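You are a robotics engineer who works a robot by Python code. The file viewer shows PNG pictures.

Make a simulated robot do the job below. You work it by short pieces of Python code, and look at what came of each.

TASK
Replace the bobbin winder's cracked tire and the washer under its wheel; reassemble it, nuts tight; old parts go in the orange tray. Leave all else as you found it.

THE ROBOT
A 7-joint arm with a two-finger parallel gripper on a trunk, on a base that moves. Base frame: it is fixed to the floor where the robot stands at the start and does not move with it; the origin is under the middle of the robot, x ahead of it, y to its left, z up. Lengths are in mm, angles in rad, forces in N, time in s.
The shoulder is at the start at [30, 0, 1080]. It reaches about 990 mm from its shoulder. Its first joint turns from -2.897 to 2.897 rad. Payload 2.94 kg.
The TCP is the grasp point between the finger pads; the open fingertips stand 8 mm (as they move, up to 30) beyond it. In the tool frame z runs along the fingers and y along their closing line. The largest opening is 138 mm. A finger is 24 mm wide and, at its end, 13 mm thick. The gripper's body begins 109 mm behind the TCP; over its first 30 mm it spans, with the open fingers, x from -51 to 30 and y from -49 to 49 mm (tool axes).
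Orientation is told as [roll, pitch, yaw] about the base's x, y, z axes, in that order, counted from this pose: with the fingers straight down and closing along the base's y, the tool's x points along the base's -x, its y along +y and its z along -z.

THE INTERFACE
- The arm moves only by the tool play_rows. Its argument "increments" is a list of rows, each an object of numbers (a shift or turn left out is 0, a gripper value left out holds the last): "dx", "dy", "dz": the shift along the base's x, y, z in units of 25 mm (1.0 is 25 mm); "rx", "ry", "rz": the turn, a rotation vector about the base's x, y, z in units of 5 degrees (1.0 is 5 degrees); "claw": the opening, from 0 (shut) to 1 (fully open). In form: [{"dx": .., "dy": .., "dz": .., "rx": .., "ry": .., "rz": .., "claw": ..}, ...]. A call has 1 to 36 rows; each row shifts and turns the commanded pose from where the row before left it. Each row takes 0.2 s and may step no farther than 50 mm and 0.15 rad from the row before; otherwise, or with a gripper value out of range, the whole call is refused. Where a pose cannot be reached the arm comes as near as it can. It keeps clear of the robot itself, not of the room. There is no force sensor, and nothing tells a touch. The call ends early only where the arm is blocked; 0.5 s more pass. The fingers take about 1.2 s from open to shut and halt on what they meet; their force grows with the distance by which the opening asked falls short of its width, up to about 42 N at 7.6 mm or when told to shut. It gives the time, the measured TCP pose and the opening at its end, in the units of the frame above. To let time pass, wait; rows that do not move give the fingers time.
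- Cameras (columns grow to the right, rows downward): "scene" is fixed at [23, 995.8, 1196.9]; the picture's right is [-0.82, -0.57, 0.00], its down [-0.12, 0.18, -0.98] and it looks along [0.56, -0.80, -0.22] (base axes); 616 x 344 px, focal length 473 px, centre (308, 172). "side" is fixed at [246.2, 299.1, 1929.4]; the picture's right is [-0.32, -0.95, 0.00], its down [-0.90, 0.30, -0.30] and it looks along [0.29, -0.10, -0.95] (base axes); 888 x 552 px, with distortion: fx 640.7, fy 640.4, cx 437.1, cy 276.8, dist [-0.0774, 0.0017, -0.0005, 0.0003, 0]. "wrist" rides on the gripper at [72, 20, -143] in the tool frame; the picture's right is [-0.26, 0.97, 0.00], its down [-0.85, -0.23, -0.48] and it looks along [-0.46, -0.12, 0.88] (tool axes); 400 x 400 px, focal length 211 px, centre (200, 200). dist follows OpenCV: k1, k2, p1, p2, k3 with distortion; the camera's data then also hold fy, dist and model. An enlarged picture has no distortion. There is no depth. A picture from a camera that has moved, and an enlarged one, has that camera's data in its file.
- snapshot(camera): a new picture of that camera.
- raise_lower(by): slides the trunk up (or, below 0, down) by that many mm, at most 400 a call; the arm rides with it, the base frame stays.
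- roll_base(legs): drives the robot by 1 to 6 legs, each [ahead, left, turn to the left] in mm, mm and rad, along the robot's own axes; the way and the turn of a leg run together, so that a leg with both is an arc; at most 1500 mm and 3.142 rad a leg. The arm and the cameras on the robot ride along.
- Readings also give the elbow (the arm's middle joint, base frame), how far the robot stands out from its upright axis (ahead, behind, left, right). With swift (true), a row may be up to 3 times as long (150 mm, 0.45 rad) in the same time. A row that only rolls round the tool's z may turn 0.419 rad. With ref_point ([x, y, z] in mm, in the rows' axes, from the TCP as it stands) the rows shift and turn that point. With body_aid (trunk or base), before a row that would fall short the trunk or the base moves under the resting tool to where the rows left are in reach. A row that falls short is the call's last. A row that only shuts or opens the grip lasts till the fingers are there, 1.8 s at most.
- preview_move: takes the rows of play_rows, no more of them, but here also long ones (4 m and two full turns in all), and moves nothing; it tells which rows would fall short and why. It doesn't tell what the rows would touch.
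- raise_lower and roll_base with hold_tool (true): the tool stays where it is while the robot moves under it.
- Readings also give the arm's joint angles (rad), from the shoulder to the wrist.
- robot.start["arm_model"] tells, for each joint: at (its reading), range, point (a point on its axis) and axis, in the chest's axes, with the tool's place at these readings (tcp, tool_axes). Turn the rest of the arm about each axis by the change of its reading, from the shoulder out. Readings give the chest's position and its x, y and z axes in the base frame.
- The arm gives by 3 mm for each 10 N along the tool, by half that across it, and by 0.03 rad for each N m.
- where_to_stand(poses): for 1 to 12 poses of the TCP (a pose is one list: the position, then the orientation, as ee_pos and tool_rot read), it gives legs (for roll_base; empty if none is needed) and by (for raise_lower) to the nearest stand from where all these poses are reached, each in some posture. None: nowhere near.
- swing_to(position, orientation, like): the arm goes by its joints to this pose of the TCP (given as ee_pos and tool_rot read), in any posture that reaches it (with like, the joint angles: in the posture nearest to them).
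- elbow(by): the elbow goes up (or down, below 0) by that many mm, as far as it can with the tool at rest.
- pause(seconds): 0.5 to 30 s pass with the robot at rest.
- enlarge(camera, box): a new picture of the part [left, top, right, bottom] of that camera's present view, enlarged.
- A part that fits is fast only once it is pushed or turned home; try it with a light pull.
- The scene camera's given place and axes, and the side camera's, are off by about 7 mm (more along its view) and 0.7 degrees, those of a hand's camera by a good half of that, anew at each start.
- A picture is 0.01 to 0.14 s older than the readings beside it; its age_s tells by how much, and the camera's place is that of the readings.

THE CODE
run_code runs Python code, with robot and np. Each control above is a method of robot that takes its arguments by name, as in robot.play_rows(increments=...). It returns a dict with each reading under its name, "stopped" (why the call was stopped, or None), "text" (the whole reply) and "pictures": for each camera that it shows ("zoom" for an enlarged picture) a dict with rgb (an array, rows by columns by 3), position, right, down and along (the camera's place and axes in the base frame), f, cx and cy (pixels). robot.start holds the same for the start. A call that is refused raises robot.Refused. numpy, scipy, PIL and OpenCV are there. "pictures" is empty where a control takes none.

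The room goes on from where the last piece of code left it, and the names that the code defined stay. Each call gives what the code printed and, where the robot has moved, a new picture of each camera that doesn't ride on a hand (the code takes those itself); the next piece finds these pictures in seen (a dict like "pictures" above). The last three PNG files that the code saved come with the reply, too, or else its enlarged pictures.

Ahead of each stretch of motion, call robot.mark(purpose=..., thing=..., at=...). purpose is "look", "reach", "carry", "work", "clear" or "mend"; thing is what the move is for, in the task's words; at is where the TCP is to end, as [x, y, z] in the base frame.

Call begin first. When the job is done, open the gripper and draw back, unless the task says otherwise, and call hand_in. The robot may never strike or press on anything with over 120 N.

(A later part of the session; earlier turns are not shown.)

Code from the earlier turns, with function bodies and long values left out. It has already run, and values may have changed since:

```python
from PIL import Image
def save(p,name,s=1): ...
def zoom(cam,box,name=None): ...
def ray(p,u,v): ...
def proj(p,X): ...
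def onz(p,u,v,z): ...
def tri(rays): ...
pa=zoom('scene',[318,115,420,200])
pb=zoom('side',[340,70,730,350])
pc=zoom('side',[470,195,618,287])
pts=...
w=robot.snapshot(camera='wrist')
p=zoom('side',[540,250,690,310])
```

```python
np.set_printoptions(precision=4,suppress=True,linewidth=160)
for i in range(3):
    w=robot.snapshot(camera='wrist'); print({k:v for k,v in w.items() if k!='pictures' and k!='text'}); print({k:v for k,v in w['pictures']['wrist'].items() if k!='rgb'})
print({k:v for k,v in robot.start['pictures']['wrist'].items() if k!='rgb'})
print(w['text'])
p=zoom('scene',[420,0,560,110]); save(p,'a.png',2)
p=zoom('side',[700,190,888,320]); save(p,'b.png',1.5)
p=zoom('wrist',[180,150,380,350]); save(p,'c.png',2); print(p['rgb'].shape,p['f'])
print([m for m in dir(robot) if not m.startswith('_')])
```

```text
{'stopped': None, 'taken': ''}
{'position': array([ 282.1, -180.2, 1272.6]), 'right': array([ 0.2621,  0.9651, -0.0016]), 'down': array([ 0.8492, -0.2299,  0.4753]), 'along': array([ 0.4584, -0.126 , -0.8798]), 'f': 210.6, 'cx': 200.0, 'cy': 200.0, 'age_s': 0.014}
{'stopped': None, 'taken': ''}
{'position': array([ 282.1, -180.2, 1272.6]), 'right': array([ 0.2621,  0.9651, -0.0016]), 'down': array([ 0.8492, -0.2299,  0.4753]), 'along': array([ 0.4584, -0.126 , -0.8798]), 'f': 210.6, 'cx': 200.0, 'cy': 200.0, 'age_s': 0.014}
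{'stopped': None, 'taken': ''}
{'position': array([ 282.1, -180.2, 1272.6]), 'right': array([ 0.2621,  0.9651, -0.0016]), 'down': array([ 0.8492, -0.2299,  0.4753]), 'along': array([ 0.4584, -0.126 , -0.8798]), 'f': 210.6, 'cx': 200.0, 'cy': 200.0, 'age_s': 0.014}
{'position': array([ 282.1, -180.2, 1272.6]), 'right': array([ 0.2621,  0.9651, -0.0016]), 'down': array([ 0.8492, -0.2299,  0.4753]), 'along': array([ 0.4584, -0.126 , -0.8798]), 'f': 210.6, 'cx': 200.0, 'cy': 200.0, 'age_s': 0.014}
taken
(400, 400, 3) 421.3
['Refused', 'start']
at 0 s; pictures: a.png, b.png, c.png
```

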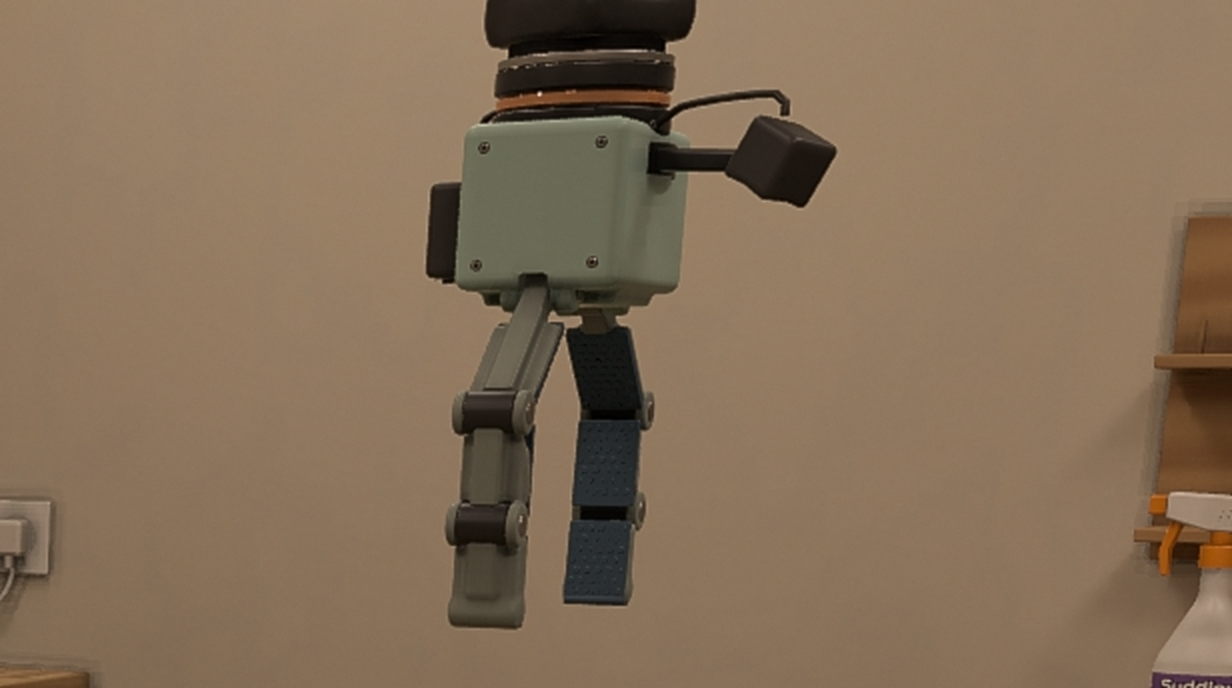

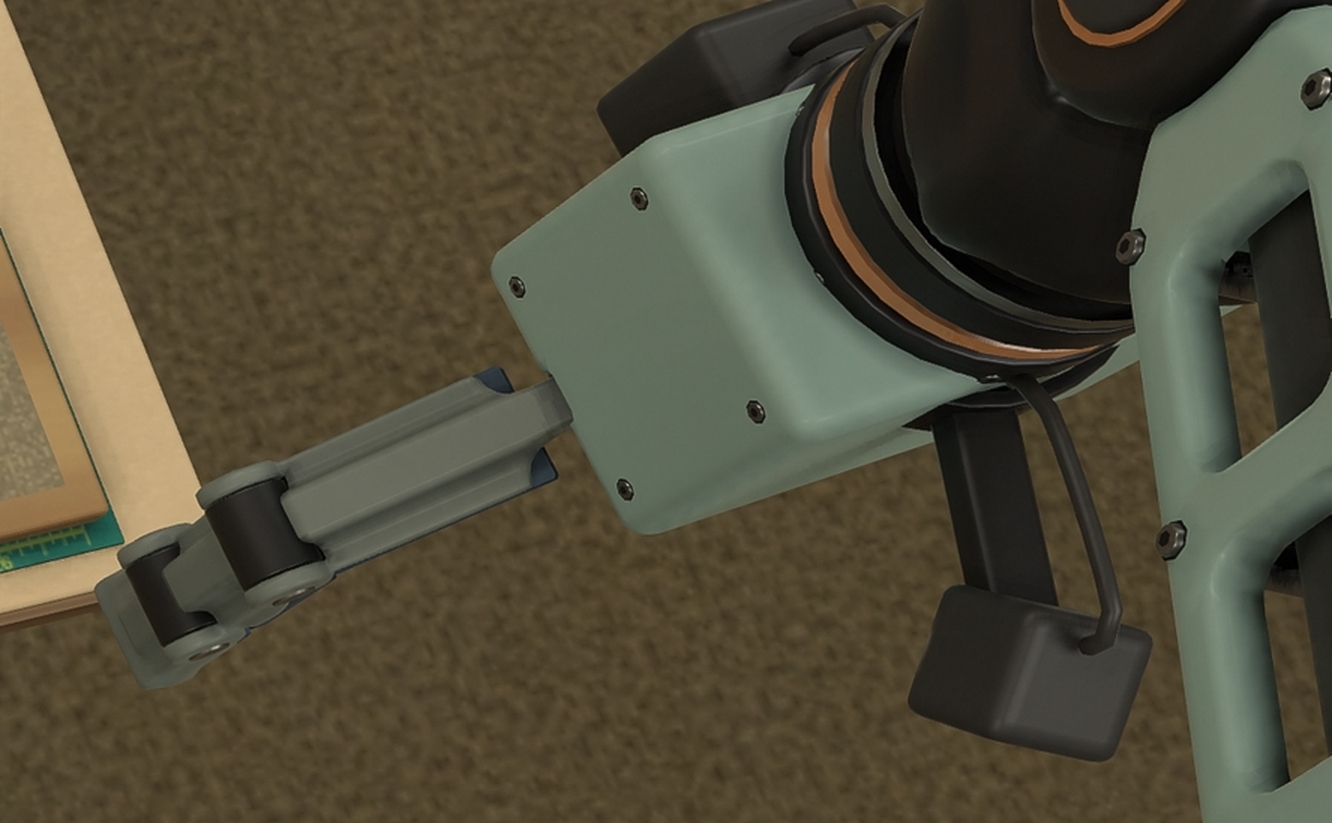

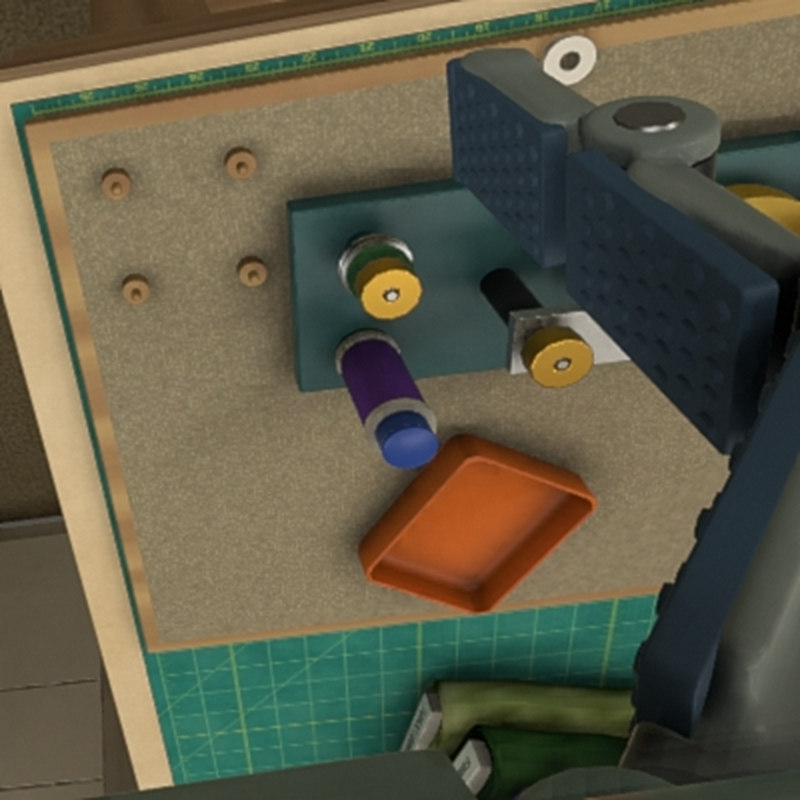

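```python
np.set_printoptions(precision=2,suppress=True,linewidth=160)
for k,(u,v,z) in {'tire':(416,398,921),'railL0':(224,215,922),'railL1':(240,288,922),'railR0':(424,171,922),'railR1':(443,245,922),'pegE':(342,777,924),'pegF':(1031,505,924),
 'tray':(742,242,913),'tr0':(706,133,935),'tr1':(845,180,935),'tr2':(785,338,935),'tr3':(640,290,935),'b0':(139,226,911),'b1':(1013,39,911),'b2':(1247,630,911),'b3':(285,860,911),'cap':(952,386,1000),'baseBR':(958,392,927)}.items():
    print(k,onz(pb,u/1.6,v/1.6,z))
from scipy.spatial.transform import Rotation as Rot
def prev(P,yaw):
    d=(np.array(P)-np.array(robot.start['ee_pos']))/25
    r=robot.preview_move(increments=[dict(dx=d[0],dy=d[1],dz=d[2],rz=np.degrees(yaw)/5)])
    print(P,yaw,r['text'])
prev([560,48,1100],-1.68)
prev([770,190,950],-1.68)
prev([770,190,950],1.46)
prev([670,160,940],0)
prev([720,-80,980],0)
prev([450,-10,940],0)
```

```text
tire [689.4  141.29 921.  ]
railL0 [834.19 209.73 922.  ]
railL1 [786.16 214.82 922.  ]
railR0 [824.85  90.6  922.  ]
railR1 [775.41  95.82 922.  ]
pegE [493.64 248.57 924.  ]
pegF [ 519.54 -158.35  924.  ]
tray [726.74 -71.49 913.  ]
tr0 [789.16 -69.82 935.  ]
tr1 [ 734.85 -134.38  935.  ]
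tr2 [652.44 -64.05 935.  ]
tr3 [706.27   2.3  935.  ]
b0 [849.44 257.96 911.  ]
b1 [ 804.05 -278.13  911.  ]
b2 [ 418.34 -245.94  911.  ]
b3 [463.66 290.23 911.  ]
cap [ 572.77 -112.15 1000.  ]
baseBR [ 593.97 -146.16  927.  ]
[560, 48, 1100] -1.68 every row is in reach
[770, 190, 950] -1.68 would fall short: row 1 (row 1: the arm is stretched; short by 85.0 mm and 0.244 rad; no clear posture reaches the last pose from here; it does with the base 200.0 mm ahead and 0.0 to the left; it does with the tool turned by [0.332, -0.401, 0.0] rad about the base axes; with body_aid the robot looks for a place from which the rows are in reach)
[770, 190, 950] 1.46 would fall short: row 1 (row 1: the arm is stretched; short by 84.0 mm and 0.209 rad; no clear posture reaches the last pose from here; it does with the base 200.0 mm ahead and 0.0 to the left; it does with the tool turned by [-0.052, -0.524, 0.0] rad about the base axes; with body_aid the robot looks for a place from which the rows are in reach)
[670, 160, 940] 0 every row is in reach
[720, -80, 980] 0 every row is in reach
[450, -10, 940] 0 every row is in reach
at 0 s; pictures: scene, side
```

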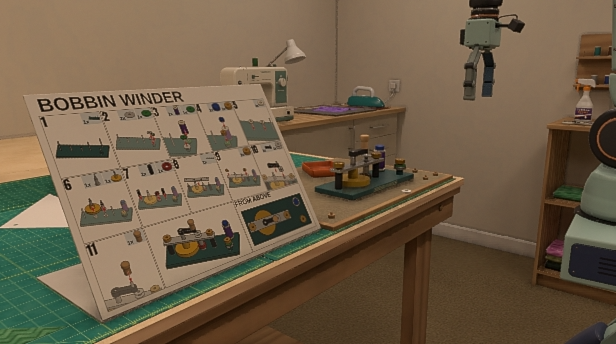

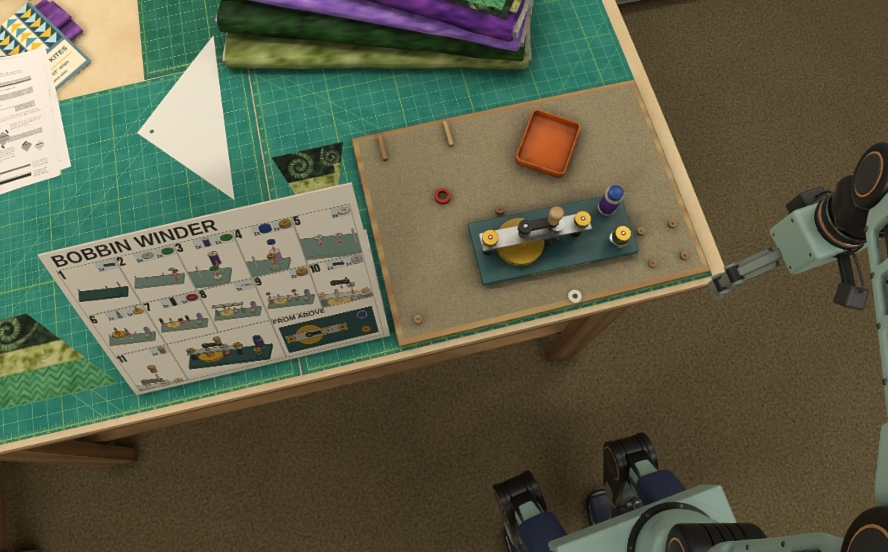

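```python
r=robot.where_to_stand(poses=[[805,152,945,0,0,1.46],[805,152,1010,0,0,1.46],[448,-9,940,0,0,0],[455,-210,950,0,0,0],[494,249,980,0,0,0],[727,-71,970,0,0,0],[560,48,1110,0,0,-1.68]])
print(r['text'])
ps=zoom('side',[400,250,888,552]); save(ps,'a.png',1.5)
pw=zoom('wrist',[100,0,400,300]); save(pw,'b.png',2)
pS=zoom('scene',[0,0,616,344]); pD=zoom('side',[0,0,888,552]); save(pD,'c.png',1.5)
print(pD['f'],pD['cx'],pD['cy'],pS['f'],pS['cx'])
```

```text
legs: [[225.0, 150.0, 0.0]]
by: 0.0
600.5 436.8 275.1 472.6 308.0
at 0 s; pictures: scene, side, a.png, b.png, c.png
```

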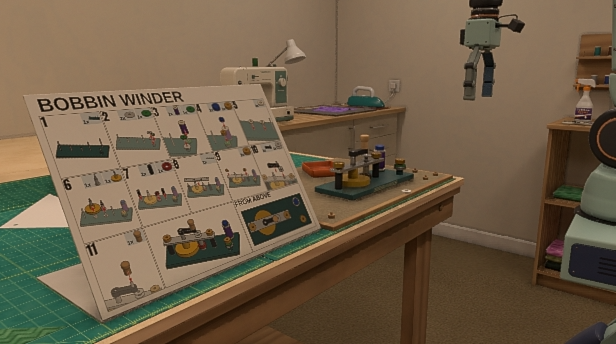

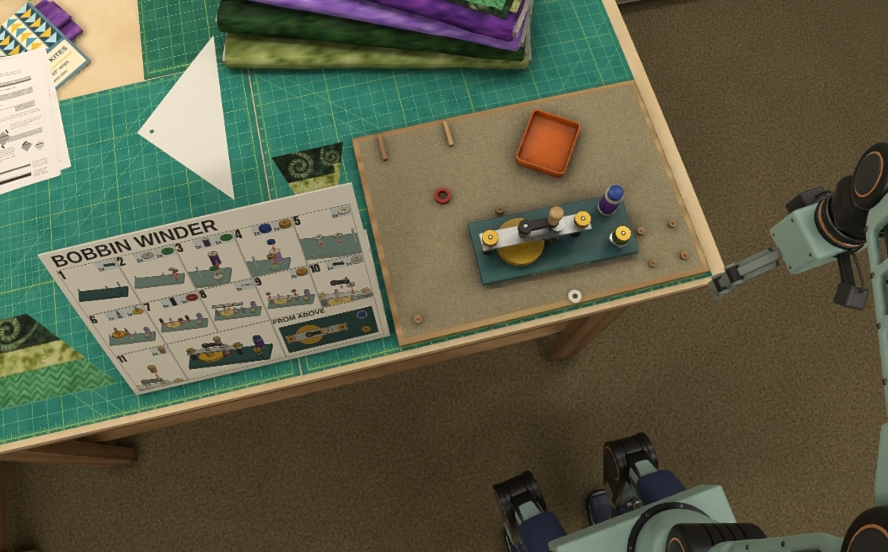

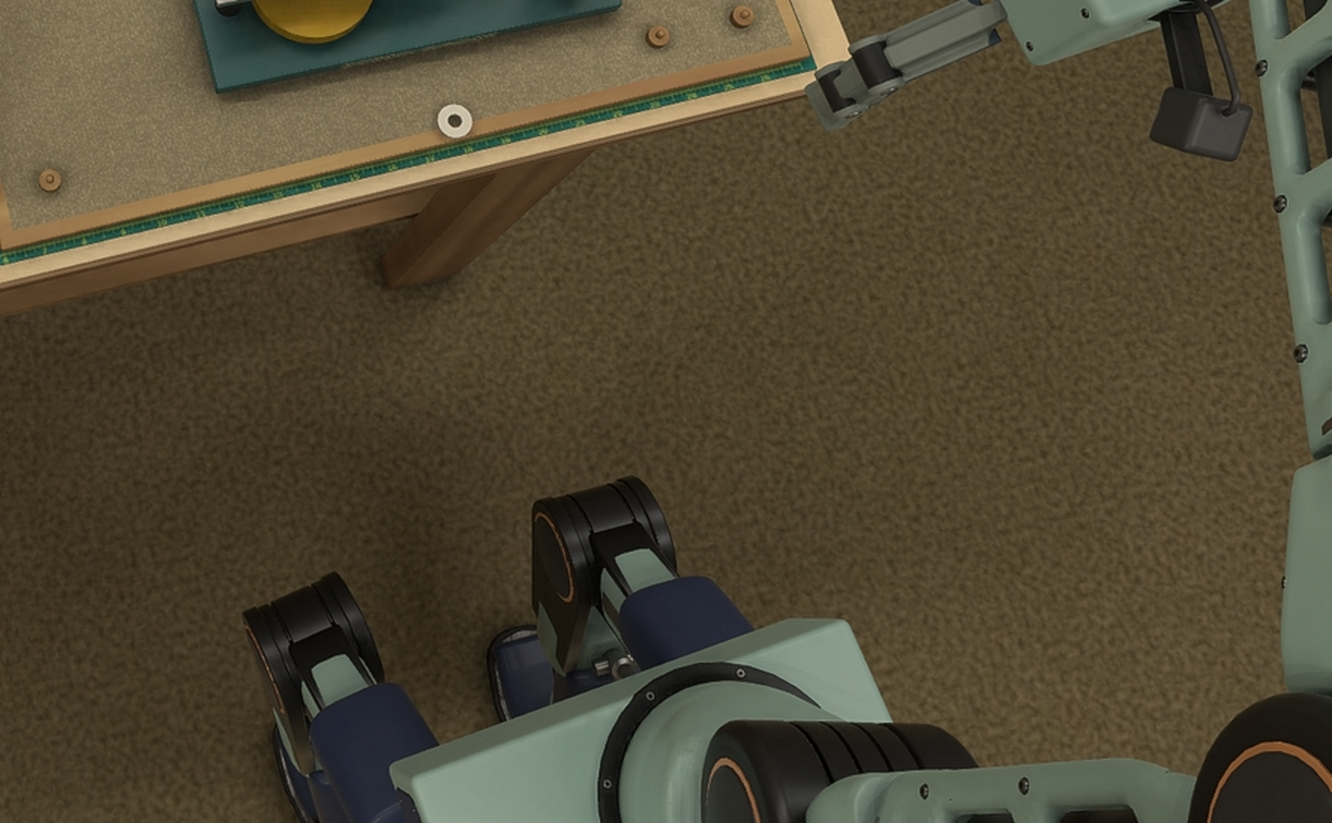

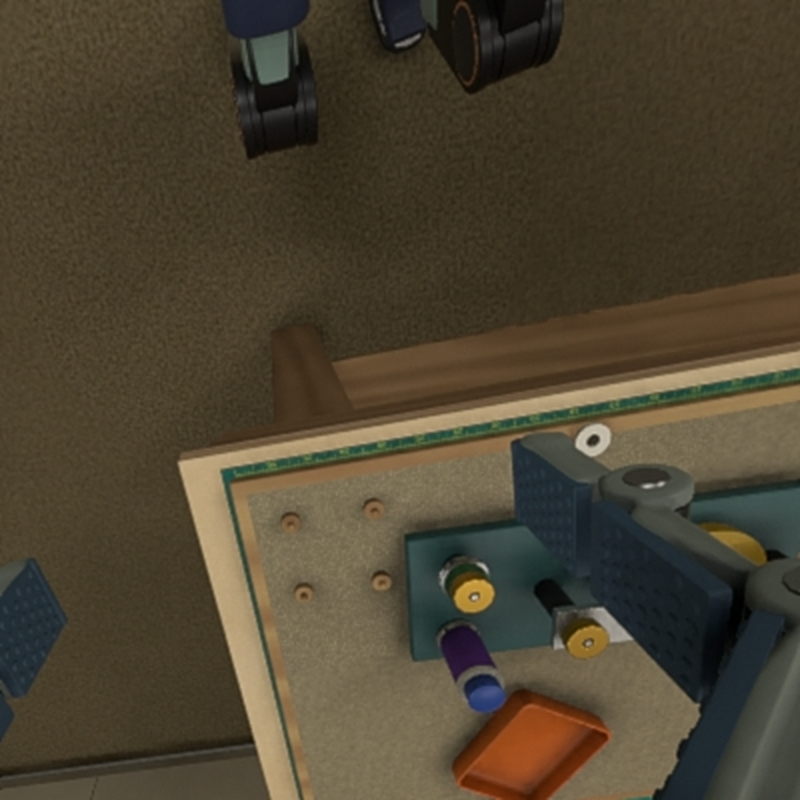

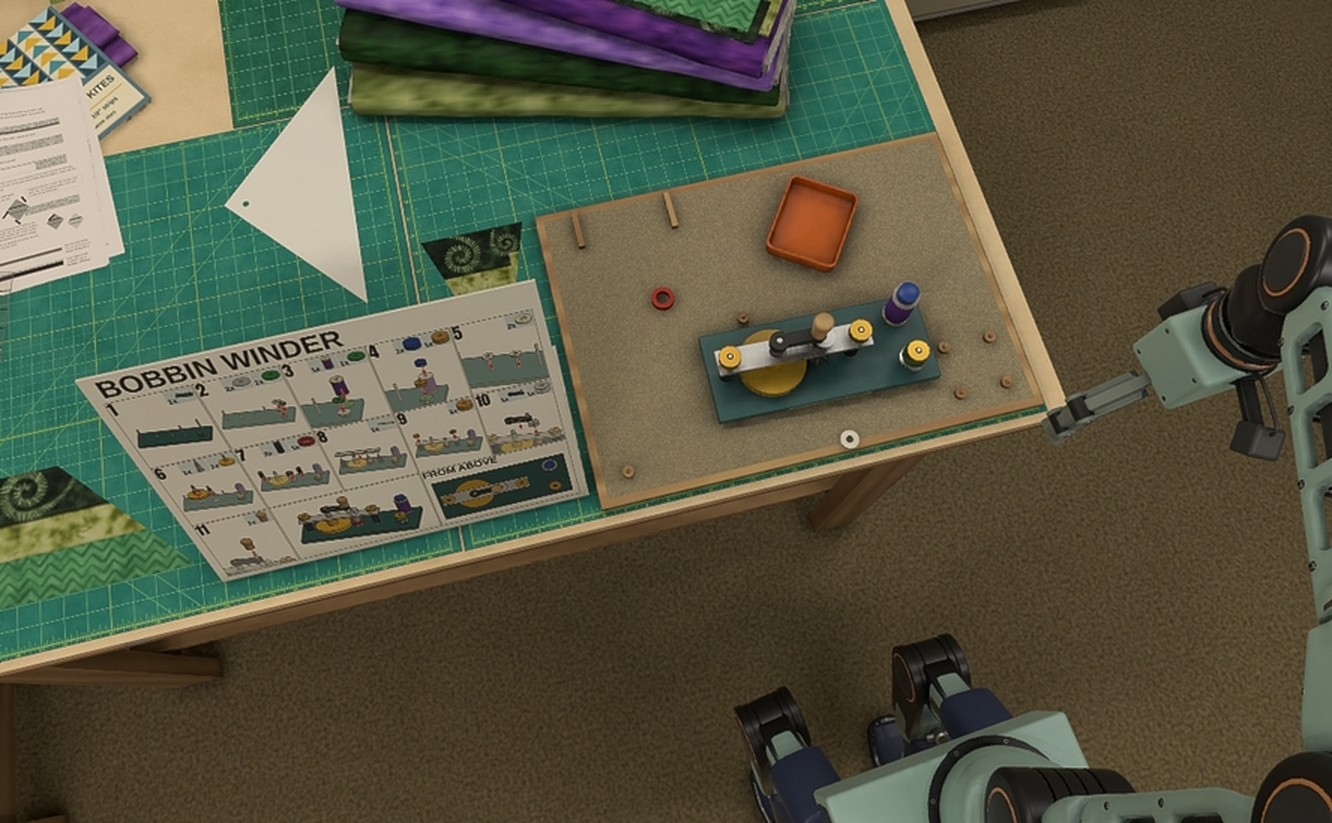

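```python
import pickle
print('sheet top',*tri([ray(pS,260,84),ray(pD,534/1.5,281/1.5)]))
print('sheet bot',*tri([ray(pS,320,230),ray(pD,588/1.5,495/1.5)]))
R0=np.diag([-1.,1,-1])
def Rtool(rpy): return Rot.from_euler('xyz',rpy).as_matrix()@R0
class S: pass
st=S(); st.cmd=np.array(robot.start['ee_pos']+[0.0]); st.claw=138.1; st.last=robot.start; st.log=[]; st.views=[]
def rows_from(P,claws):
    rows=[];c=st.cmd.copy()
    for q,w in zip(P,claws):
        d=q-c; c=q
        row=dict(dx=float(d[0]/25),dy=float(d[1]/25),dz=float(d[2]/25),rz=float(np.degrees(d[3])/5))
        if w is not None: row['claw']=float(np.clip(w/138.1,0,1))
        rows.append(row)
    return rows
def play(P,claws=None,quiet=False):
    P=[np.array(q,float) for q in P]
    if claws is None: claws=[None]*len(P)
    for i in range(0,len(P),36):
        Q=P[i:i+36];C=claws[i:i+36]
        r=robot.play_rows(increments=rows_from(Q,C))
        st.cmd=Q[-1].copy(); st.last=r
        for w in C:
            if w is not None: st.claw=w
        st.log.append((st.cmd.copy(),{k:v for k,v in r.items() if k!='pictures'}))
        if r['stopped']:
            print('STOPPED',r['text']); raise RuntimeError('stopped')
    if not quiet: rep()
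    return r
def rep():
    r=st.last
    print('t',r['time'],'cmd',st.cmd,'ee',r['ee_pos'],'err',np.array(r['ee_pos'])-st.cmd[:3],'rot',r['tool_rot'],'w',r['gripper_width'],'j7',r['joint angles'][6])
def plan(keys,v=35,vs=None,rad=20,acc=14,wmax=0.14):
    """keys: list of [x,y,z,yaw]; vs: mm per row for each leg; corners are rounded"""
    K=[st.cmd.copy()]+[np.array(k,float) for k in keys]
    if vs is None: vs=[v]*len(keys)
    if np.isscalar(rad): rad=[rad]*len(keys)
    pts=[K[0]];vl=[vs[0]]
    def ln(a,b): return max(np.linalg.norm((b-a)[:3]),1e-6)
    def add(b,vv):
        a=pts[-1];n=max(2,int(max(ln(a,b),abs(b[3]-a[3])*100)/0.25))
        for t in np.linspace(0,1,n+1)[1:]: pts.append(a+(b-a)*t);vl.append(vv)
    for i in range(1,len(K)):
        if i<len(K)-1 and rad[i-1]>0:
            l0,l1=ln(K[i-1],K[i]),ln(K[i],K[i+1]); r=min(rad[i-1],l0*0.5,l1*0.5)
            a=K[i]+(K[i-1]-K[i])*r/l0;b=K[i]+(K[i+1]-K[i])*r/l1
            add(a,vs[i-1])
            for t in np.linspace(0,1,max(8,int(r*6)))[1:]:
                pts.append((1-t)**2*a+2*t*(1-t)*K[i]+t*t*b);vl.append(vs[i-1]*(1-t)+vs[i]*t)
        else: add(K[i],vs[i-1])
    pts=np.array(pts);vl=np.array(vl,float)
    d=np.diff(pts,axis=0);dl=np.linalg.norm(d[:,:3],axis=1);dw=np.abs(d[:,3])
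    ds=np.maximum(dl,dw*35/wmax)+1e-9
    vm=np.minimum(vl[1:]*ds/np.maximum(dl,1e-9),np.where(dw>1e-9,wmax*ds/np.maximum(dw,1e-9),1e9))
    vv=np.concatenate([[1.0],vm]);vv[-1]=min(vv[-1],1.0)
    for i in range(1,len(vv)): vv[i]=min(vv[i],np.sqrt(vv[i-1]**2+2*acc*ds[i-1]))
    for i in range(len(vv)-2,-1,-1): vv[i]=min(vv[i],np.sqrt(vv[i+1]**2+2*acc*ds[i]))
    T=np.concatenate([[0],np.cumsum(ds/((vv[1:]+vv[:-1])/2))]);n=max(1,int(np.ceil(T[-1])))
    ts=np.linspace(0,T[-1],n+1)[1:]
    return np.stack([np.interp(ts,T,pts[:,j]) for j in range(4)],1)
def go(keys,claw=None,claw_at=0,**kw):
    P=plan(keys,**kw);C=[None]*len(P)
    if claw is not None: C[min(len(P)-1,int(claw_at*len(P)))]=claw
    return play(P,C)
def grip(w):
    r=robot.play_rows(increments=[dict(claw=float(w/138.1))]); st.claw=w; st.last=r
    st.log.append((st.cmd.copy(),{k:v for k,v in r.items() if k!='pictures'})); rep(); return r
def wfull(tag):
    """whole wrist view, stitched from enlarged tiles (x4)"""
    base=robot.snapshot(camera='wrist')['pictures']['wrist']
    k=4;out=np.zeros((400*k,400*k,3),np.uint8)
    for i in range(k):
        for j in range(k):
            t=zoom('wrist',[100*j,100*i,100*j+100,100*i+100]); out[400*i:400*i+400,400*j:400*j+400]=t['rgb']
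            if i==0 and j==0: t0=t
    p=dict(t0);p['rgb']=out;p['tag']=tag;p['cmd']=st.cmd.copy();p['ee']=np.array(st.last['ee_pos']);p['rot']=np.array(st.last['tool_rot']);p['w']=st.last['gripper_width']
    st.views.append(p);return p
import time;t=time.time();V0=wfull('start');print(time.time()-t,V0['f'],V0['cx'],V0['cy']);save(V0,'a.png')
G0=dict(scene=zoom('scene',[440,10,545,110]),side=zoom('side',[700,190,888,320]))
print(plan([[560,48,1105,-1.68]]))
```

```text
sheet top [ 634.66  287.28 1165.58] [1.1, 1.1]
sheet bot [485.27 300.26 901.71] [1.5, 1.5]
8.24004340171814 842.5 800.0 800.0
[[ 359.09 -197.51 1127.89   -0.03]
 [ 368.93 -185.49 1126.77   -0.11]
 [ 384.34 -166.66 1125.01   -0.24]
 [ 400.65 -146.72 1123.16   -0.37]
 [ 416.97 -126.79 1121.3    -0.5 ]
 [ 433.28 -106.85 1119.44   -0.64]
 [ 449.59  -86.92 1117.58   -0.77]
 [ 465.91  -66.98 1115.72   -0.91]
 [ 482.22  -47.05 1113.86   -1.04]
 [ 498.53  -27.11 1112.     -1.18]
 [ 514.85   -7.18 1110.14   -1.31]
 [ 531.16   12.76 1108.29   -1.44]
 [ 546.57   31.59 1106.53   -1.57]
 [ 556.41   43.61 1105.41   -1.65]
 [ 560.     48.   1105.     -1.68]]
at 0 s; pictures: a.png
```

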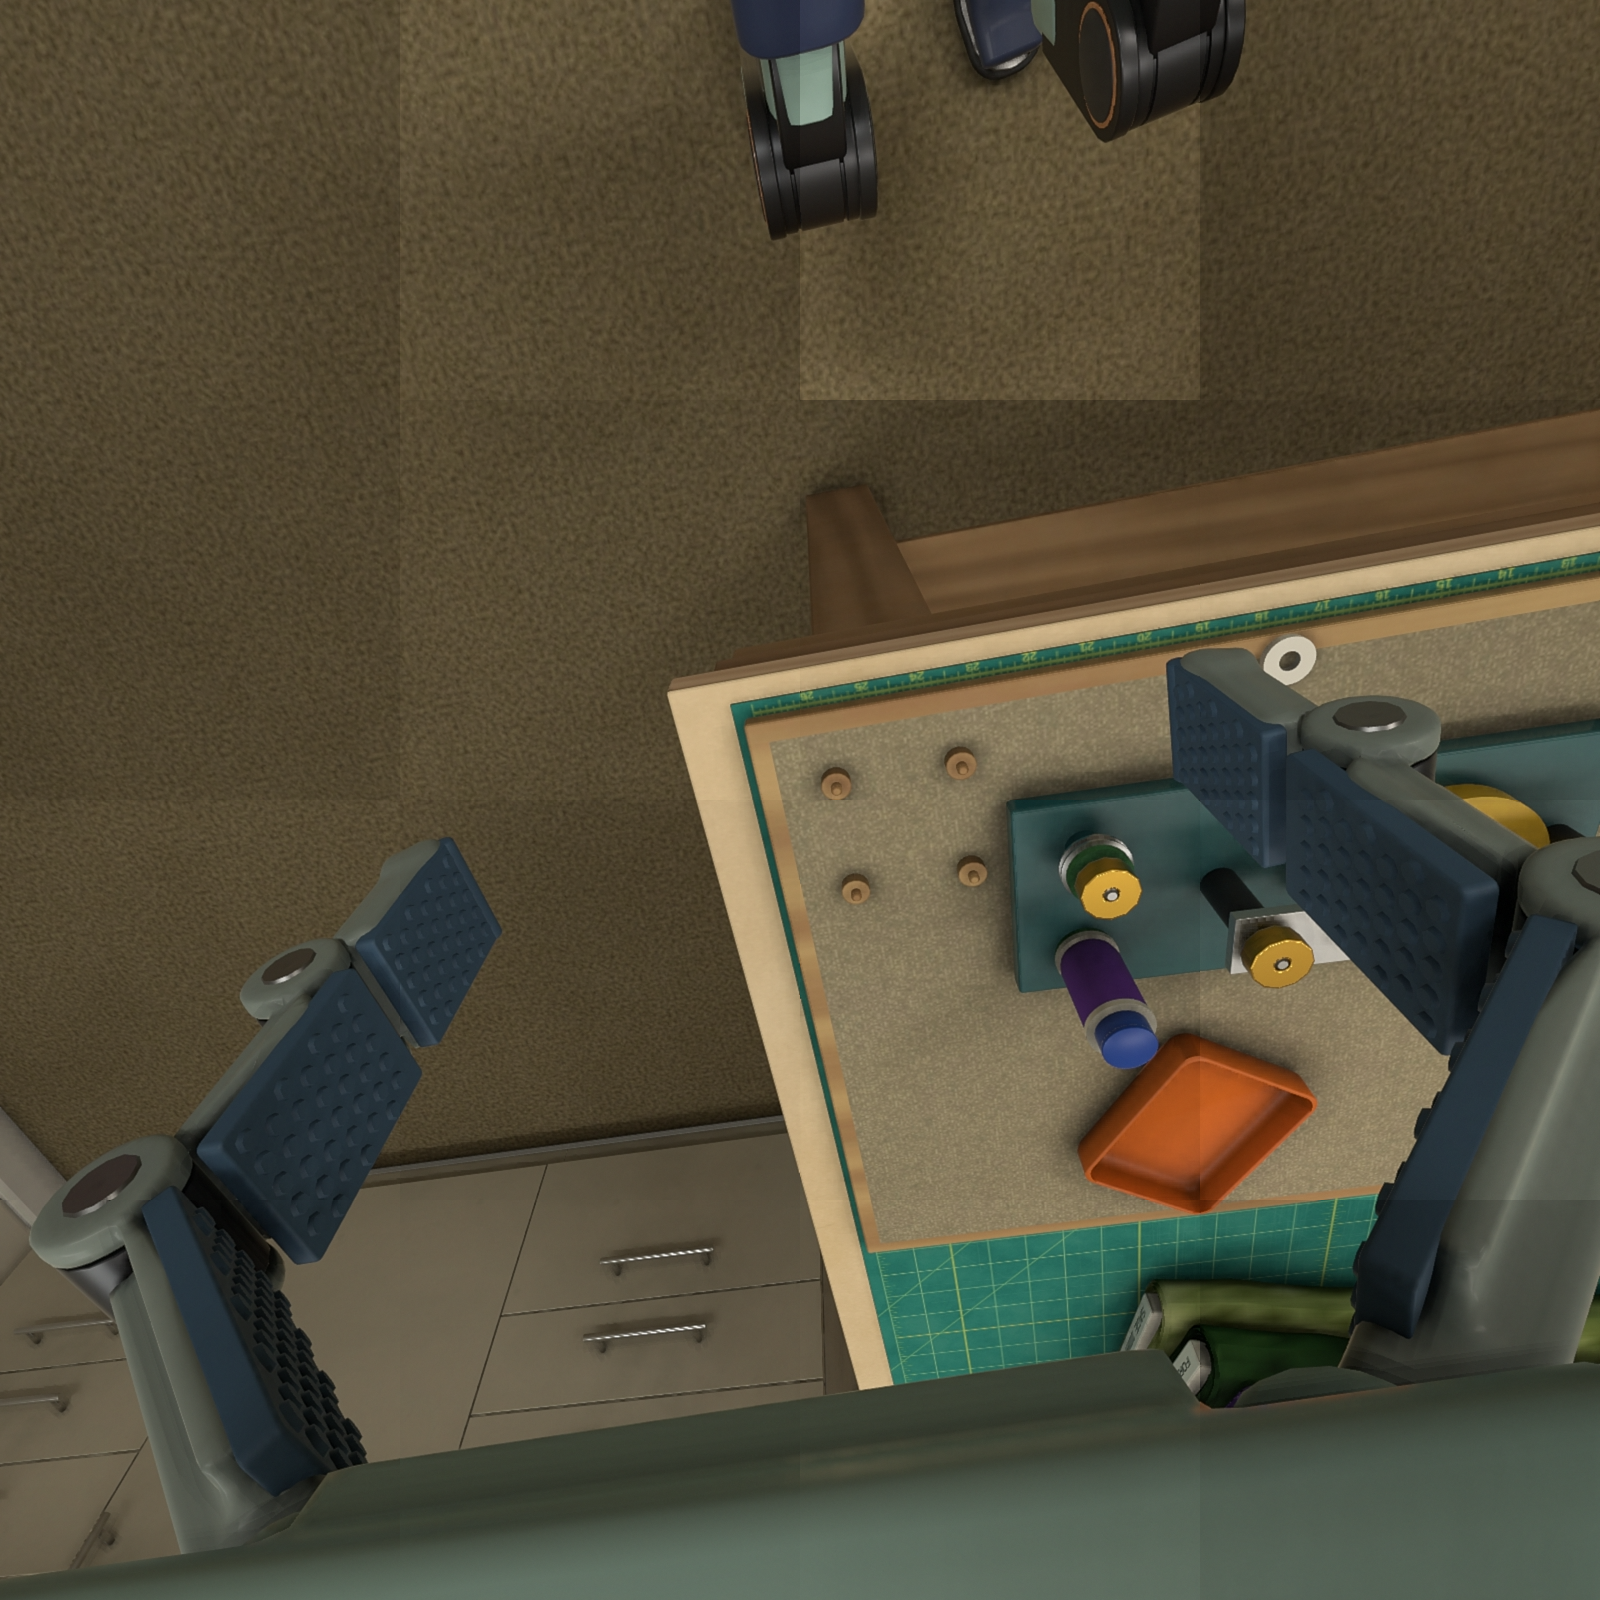

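```python
W={'nutR':(1283,964),'nutT':(1112,895),'washer':(1290,660),'pegA':(857,894),'pegB':(837,790),'pegC':(962,769),'baseFR':(1012,801)}
for k,uv in W.items():
    a,p2,b=pts[k]; ra=ray(pa,a[0]/2,a[1]/2); rb=ray(p2,b[0]/1.6,b[1]/1.6); rw=ray(V0,*uv)
    X=tri([ra,rb])[0]
    print(k,X,'wrist on same z',onz(V0,*uv,X[2])-X,'w+side',tri([rw,rb])[0]-X,'w+scene',tri([rw,ra])[0]-X)
from PIL import ImageDraw
def overlay(p,Xs,name,s=1,col=(255,0,0),lines=False):
    im=Image.fromarray(p['rgb']).resize((int(p['rgb'].shape[1]*s),int(p['rgb'].shape[0]*s)),Image.LANCZOS);d=ImageDraw.Draw(im)
    for X in Xs:
        u,v=proj(p,X)*s; d.ellipse([u-1.5,v-1.5,u+1.5,v+1.5],fill=col)
    im.save(name)
T=np.array(robot.start['ee_pos'])
tips=[T+R0@np.array([x,y,8]) for x in(-12,12) for y in(-69,69,-82,82)]
overlay(G0['scene'],tips,'a.png',2);overlay(G0['side'],tips,'b.png',1.5);overlay(V0,tips,'c.png',0.8)
```

```text
nutR [549.13 -48.39 988.57] wrist on same z [11.87  6.04  0.  ] w+side [-0.03  2.25  9.43] w+scene [1.59 1.64 3.66]
nutT [ 511.3  -108.13  968.27] wrist on same z [10.5   3.57  0.  ] w+side [0.65 2.41 9.12] w+scene [2.22 1.13 3.04]
washer [448.58  -9.19 915.75] wrist on same z [8.18 5.06 0.  ] w+side [1.92 1.74 7.65] w+scene [2.09 1.74 2.55]
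pegA [ 513.29 -215.41  925.42] wrist on same z [ 8.51 -1.05  0.  ] w+side [1.17 1.52 6.93] w+scene [ 2.87 -1.47  1.58]
pegB [ 453.43 -210.17  925.19] wrist on same z [ 9.08 -1.77  0.  ] w+side [2.53 0.84 6.25] w+scene [ 3.8  -2.4   1.15]
pegC [ 458.82 -153.68  924.23] wrist on same z [ 8.63 -0.11  0.  ] w+side [2.48 0.87 5.72] w+scene [ 3.26 -1.25  1.49]
baseFR [ 484.29 -137.9   927.44] wrist on same z [3.96 3.45 0.  ] w+side [-0.38  2.79  6.48] w+scene [0.24 2.56 1.74]
at 0 s; pictures: a.png, b.png, c.png
```

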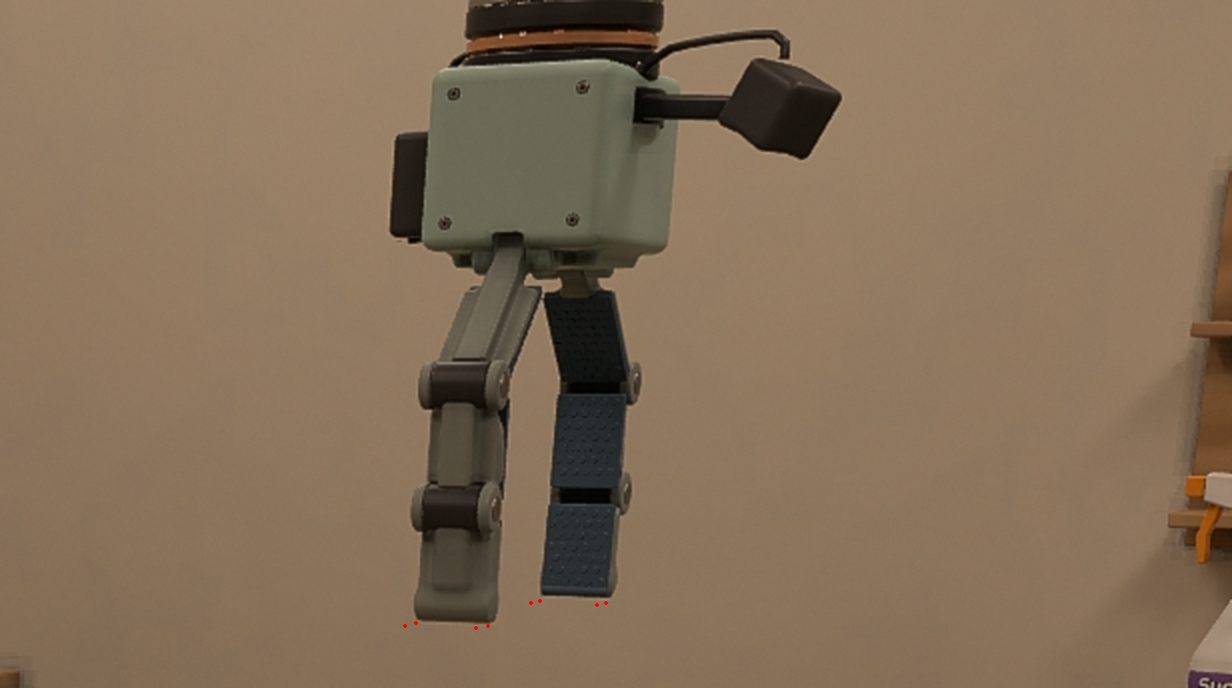

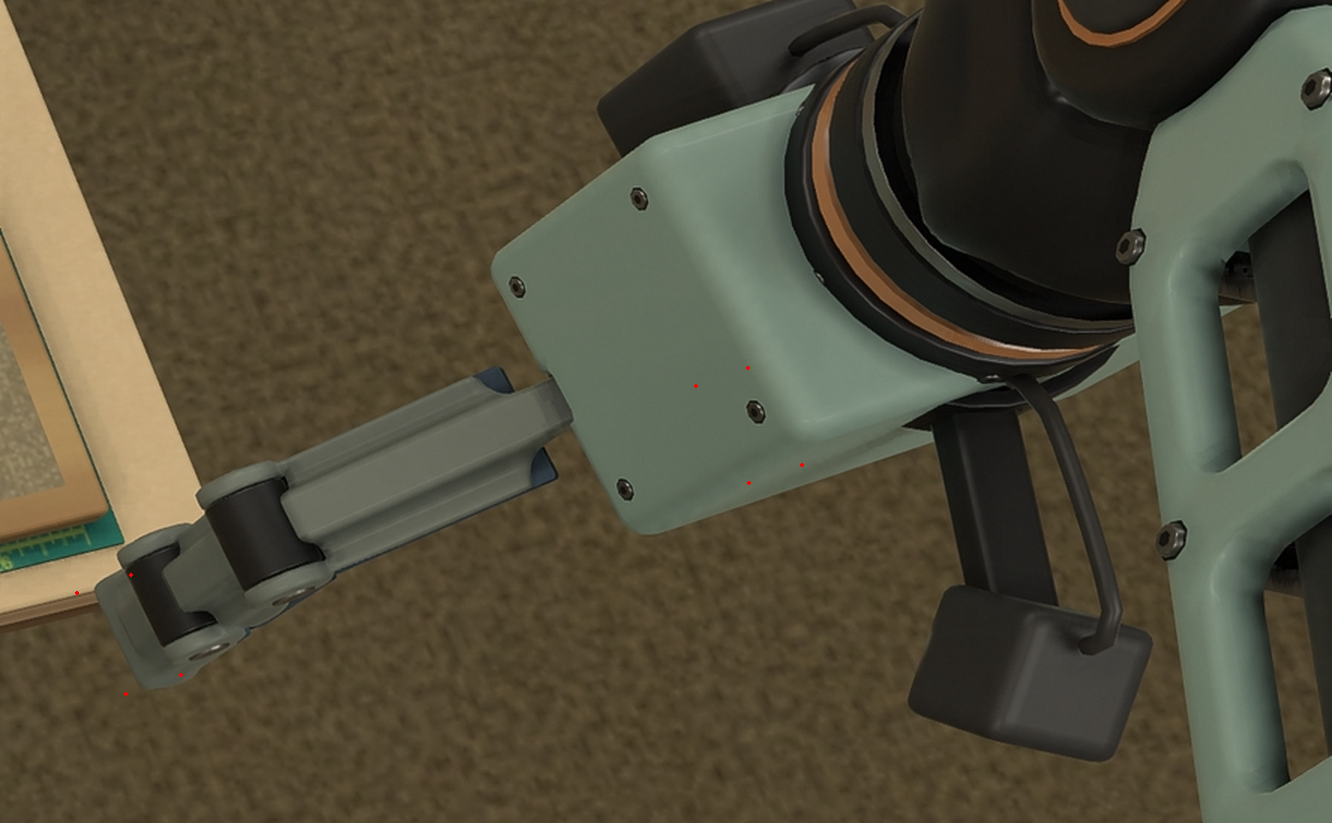

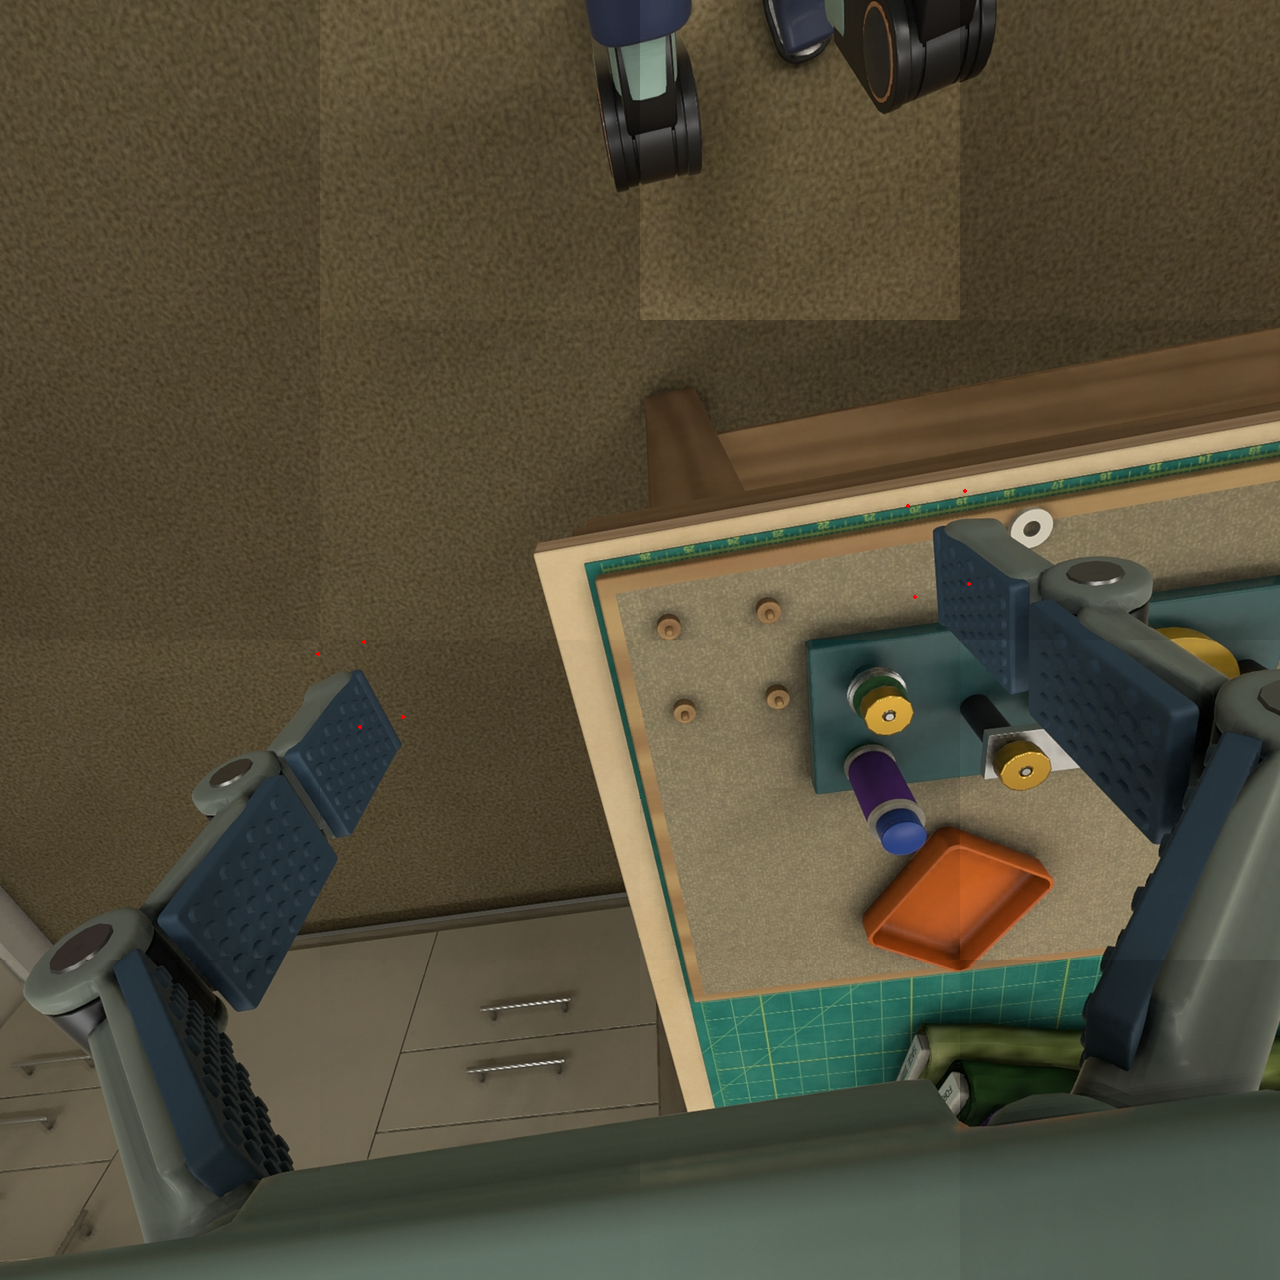

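```python
robot.mark(purpose='reach',thing='crank',at=[560,48,1030])
go([[560,48,1100,-1.68]],claw=42)
print(st.last['text'])
V1=wfull('above crank');save(V1,'a.png')
print({k:v for k,v in V1.items() if k!='rgb'})
G1=dict(scene=zoom('scene',[300,60,440,200]));save(G1['scene'],'b.png',2)
```

```text
t 3.5 cmd [ 560.     48.   1100.     -1.68] ee [558.2, 47.3, 1100.4] err [-1.8 -0.7  0.4] rot [0.002, -0.004, -1.678] w 41.9 j7 1.744
time: 3.5
ee_pos: [558.2, 47.3, 1100.4]
tool_rot: [0.002, -0.004, -1.678]
gripper_width: 41.9
joint angles: [-0.148, 0.428, -0.084, 1.3, 0.031, 1.414, 1.744]
elbow: [211.3, 26.0, 1394.6]
joints allow a turn about the tool's z of: [1.396, -5.061]
trunk travel left (down, up): [-300.0, 154.0]
robot x, y, heading: [0.3, 1.2, 0.008]
stands out: [610.0, 283.0, 283.0, 283.0]
chest position: [-1.4, -0.4, 1079.8]
chest axes: [[1.0, 0.0, -0.0002], [0.0, 1.0, 0.0], [0.0002, 0.0, 1.0]]
{'position': array([ 585.8,  119.3, 1244.5]), 'right': array([ 0.93, -0.36,  0.  ]), 'down': array([-0.32, -0.82,  0.48]), 'along': array([-0.17, -0.45, -0.88]), 'f': 842.5, 'cx': 800.0, 'cy': 800.0, 'age_s': 0.045, 'tag': 'above crank', 'cmd': array([ 560.  ,   48.  , 1100.  ,   -1.68]), 'ee': array([ 558.2,   47.3, 1100.4]), 'rot': array([ 0.  , -0.  , -1.68]), 'w': 41.9}
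at 4 s; pictures: scene, side, a.png, b.png
```

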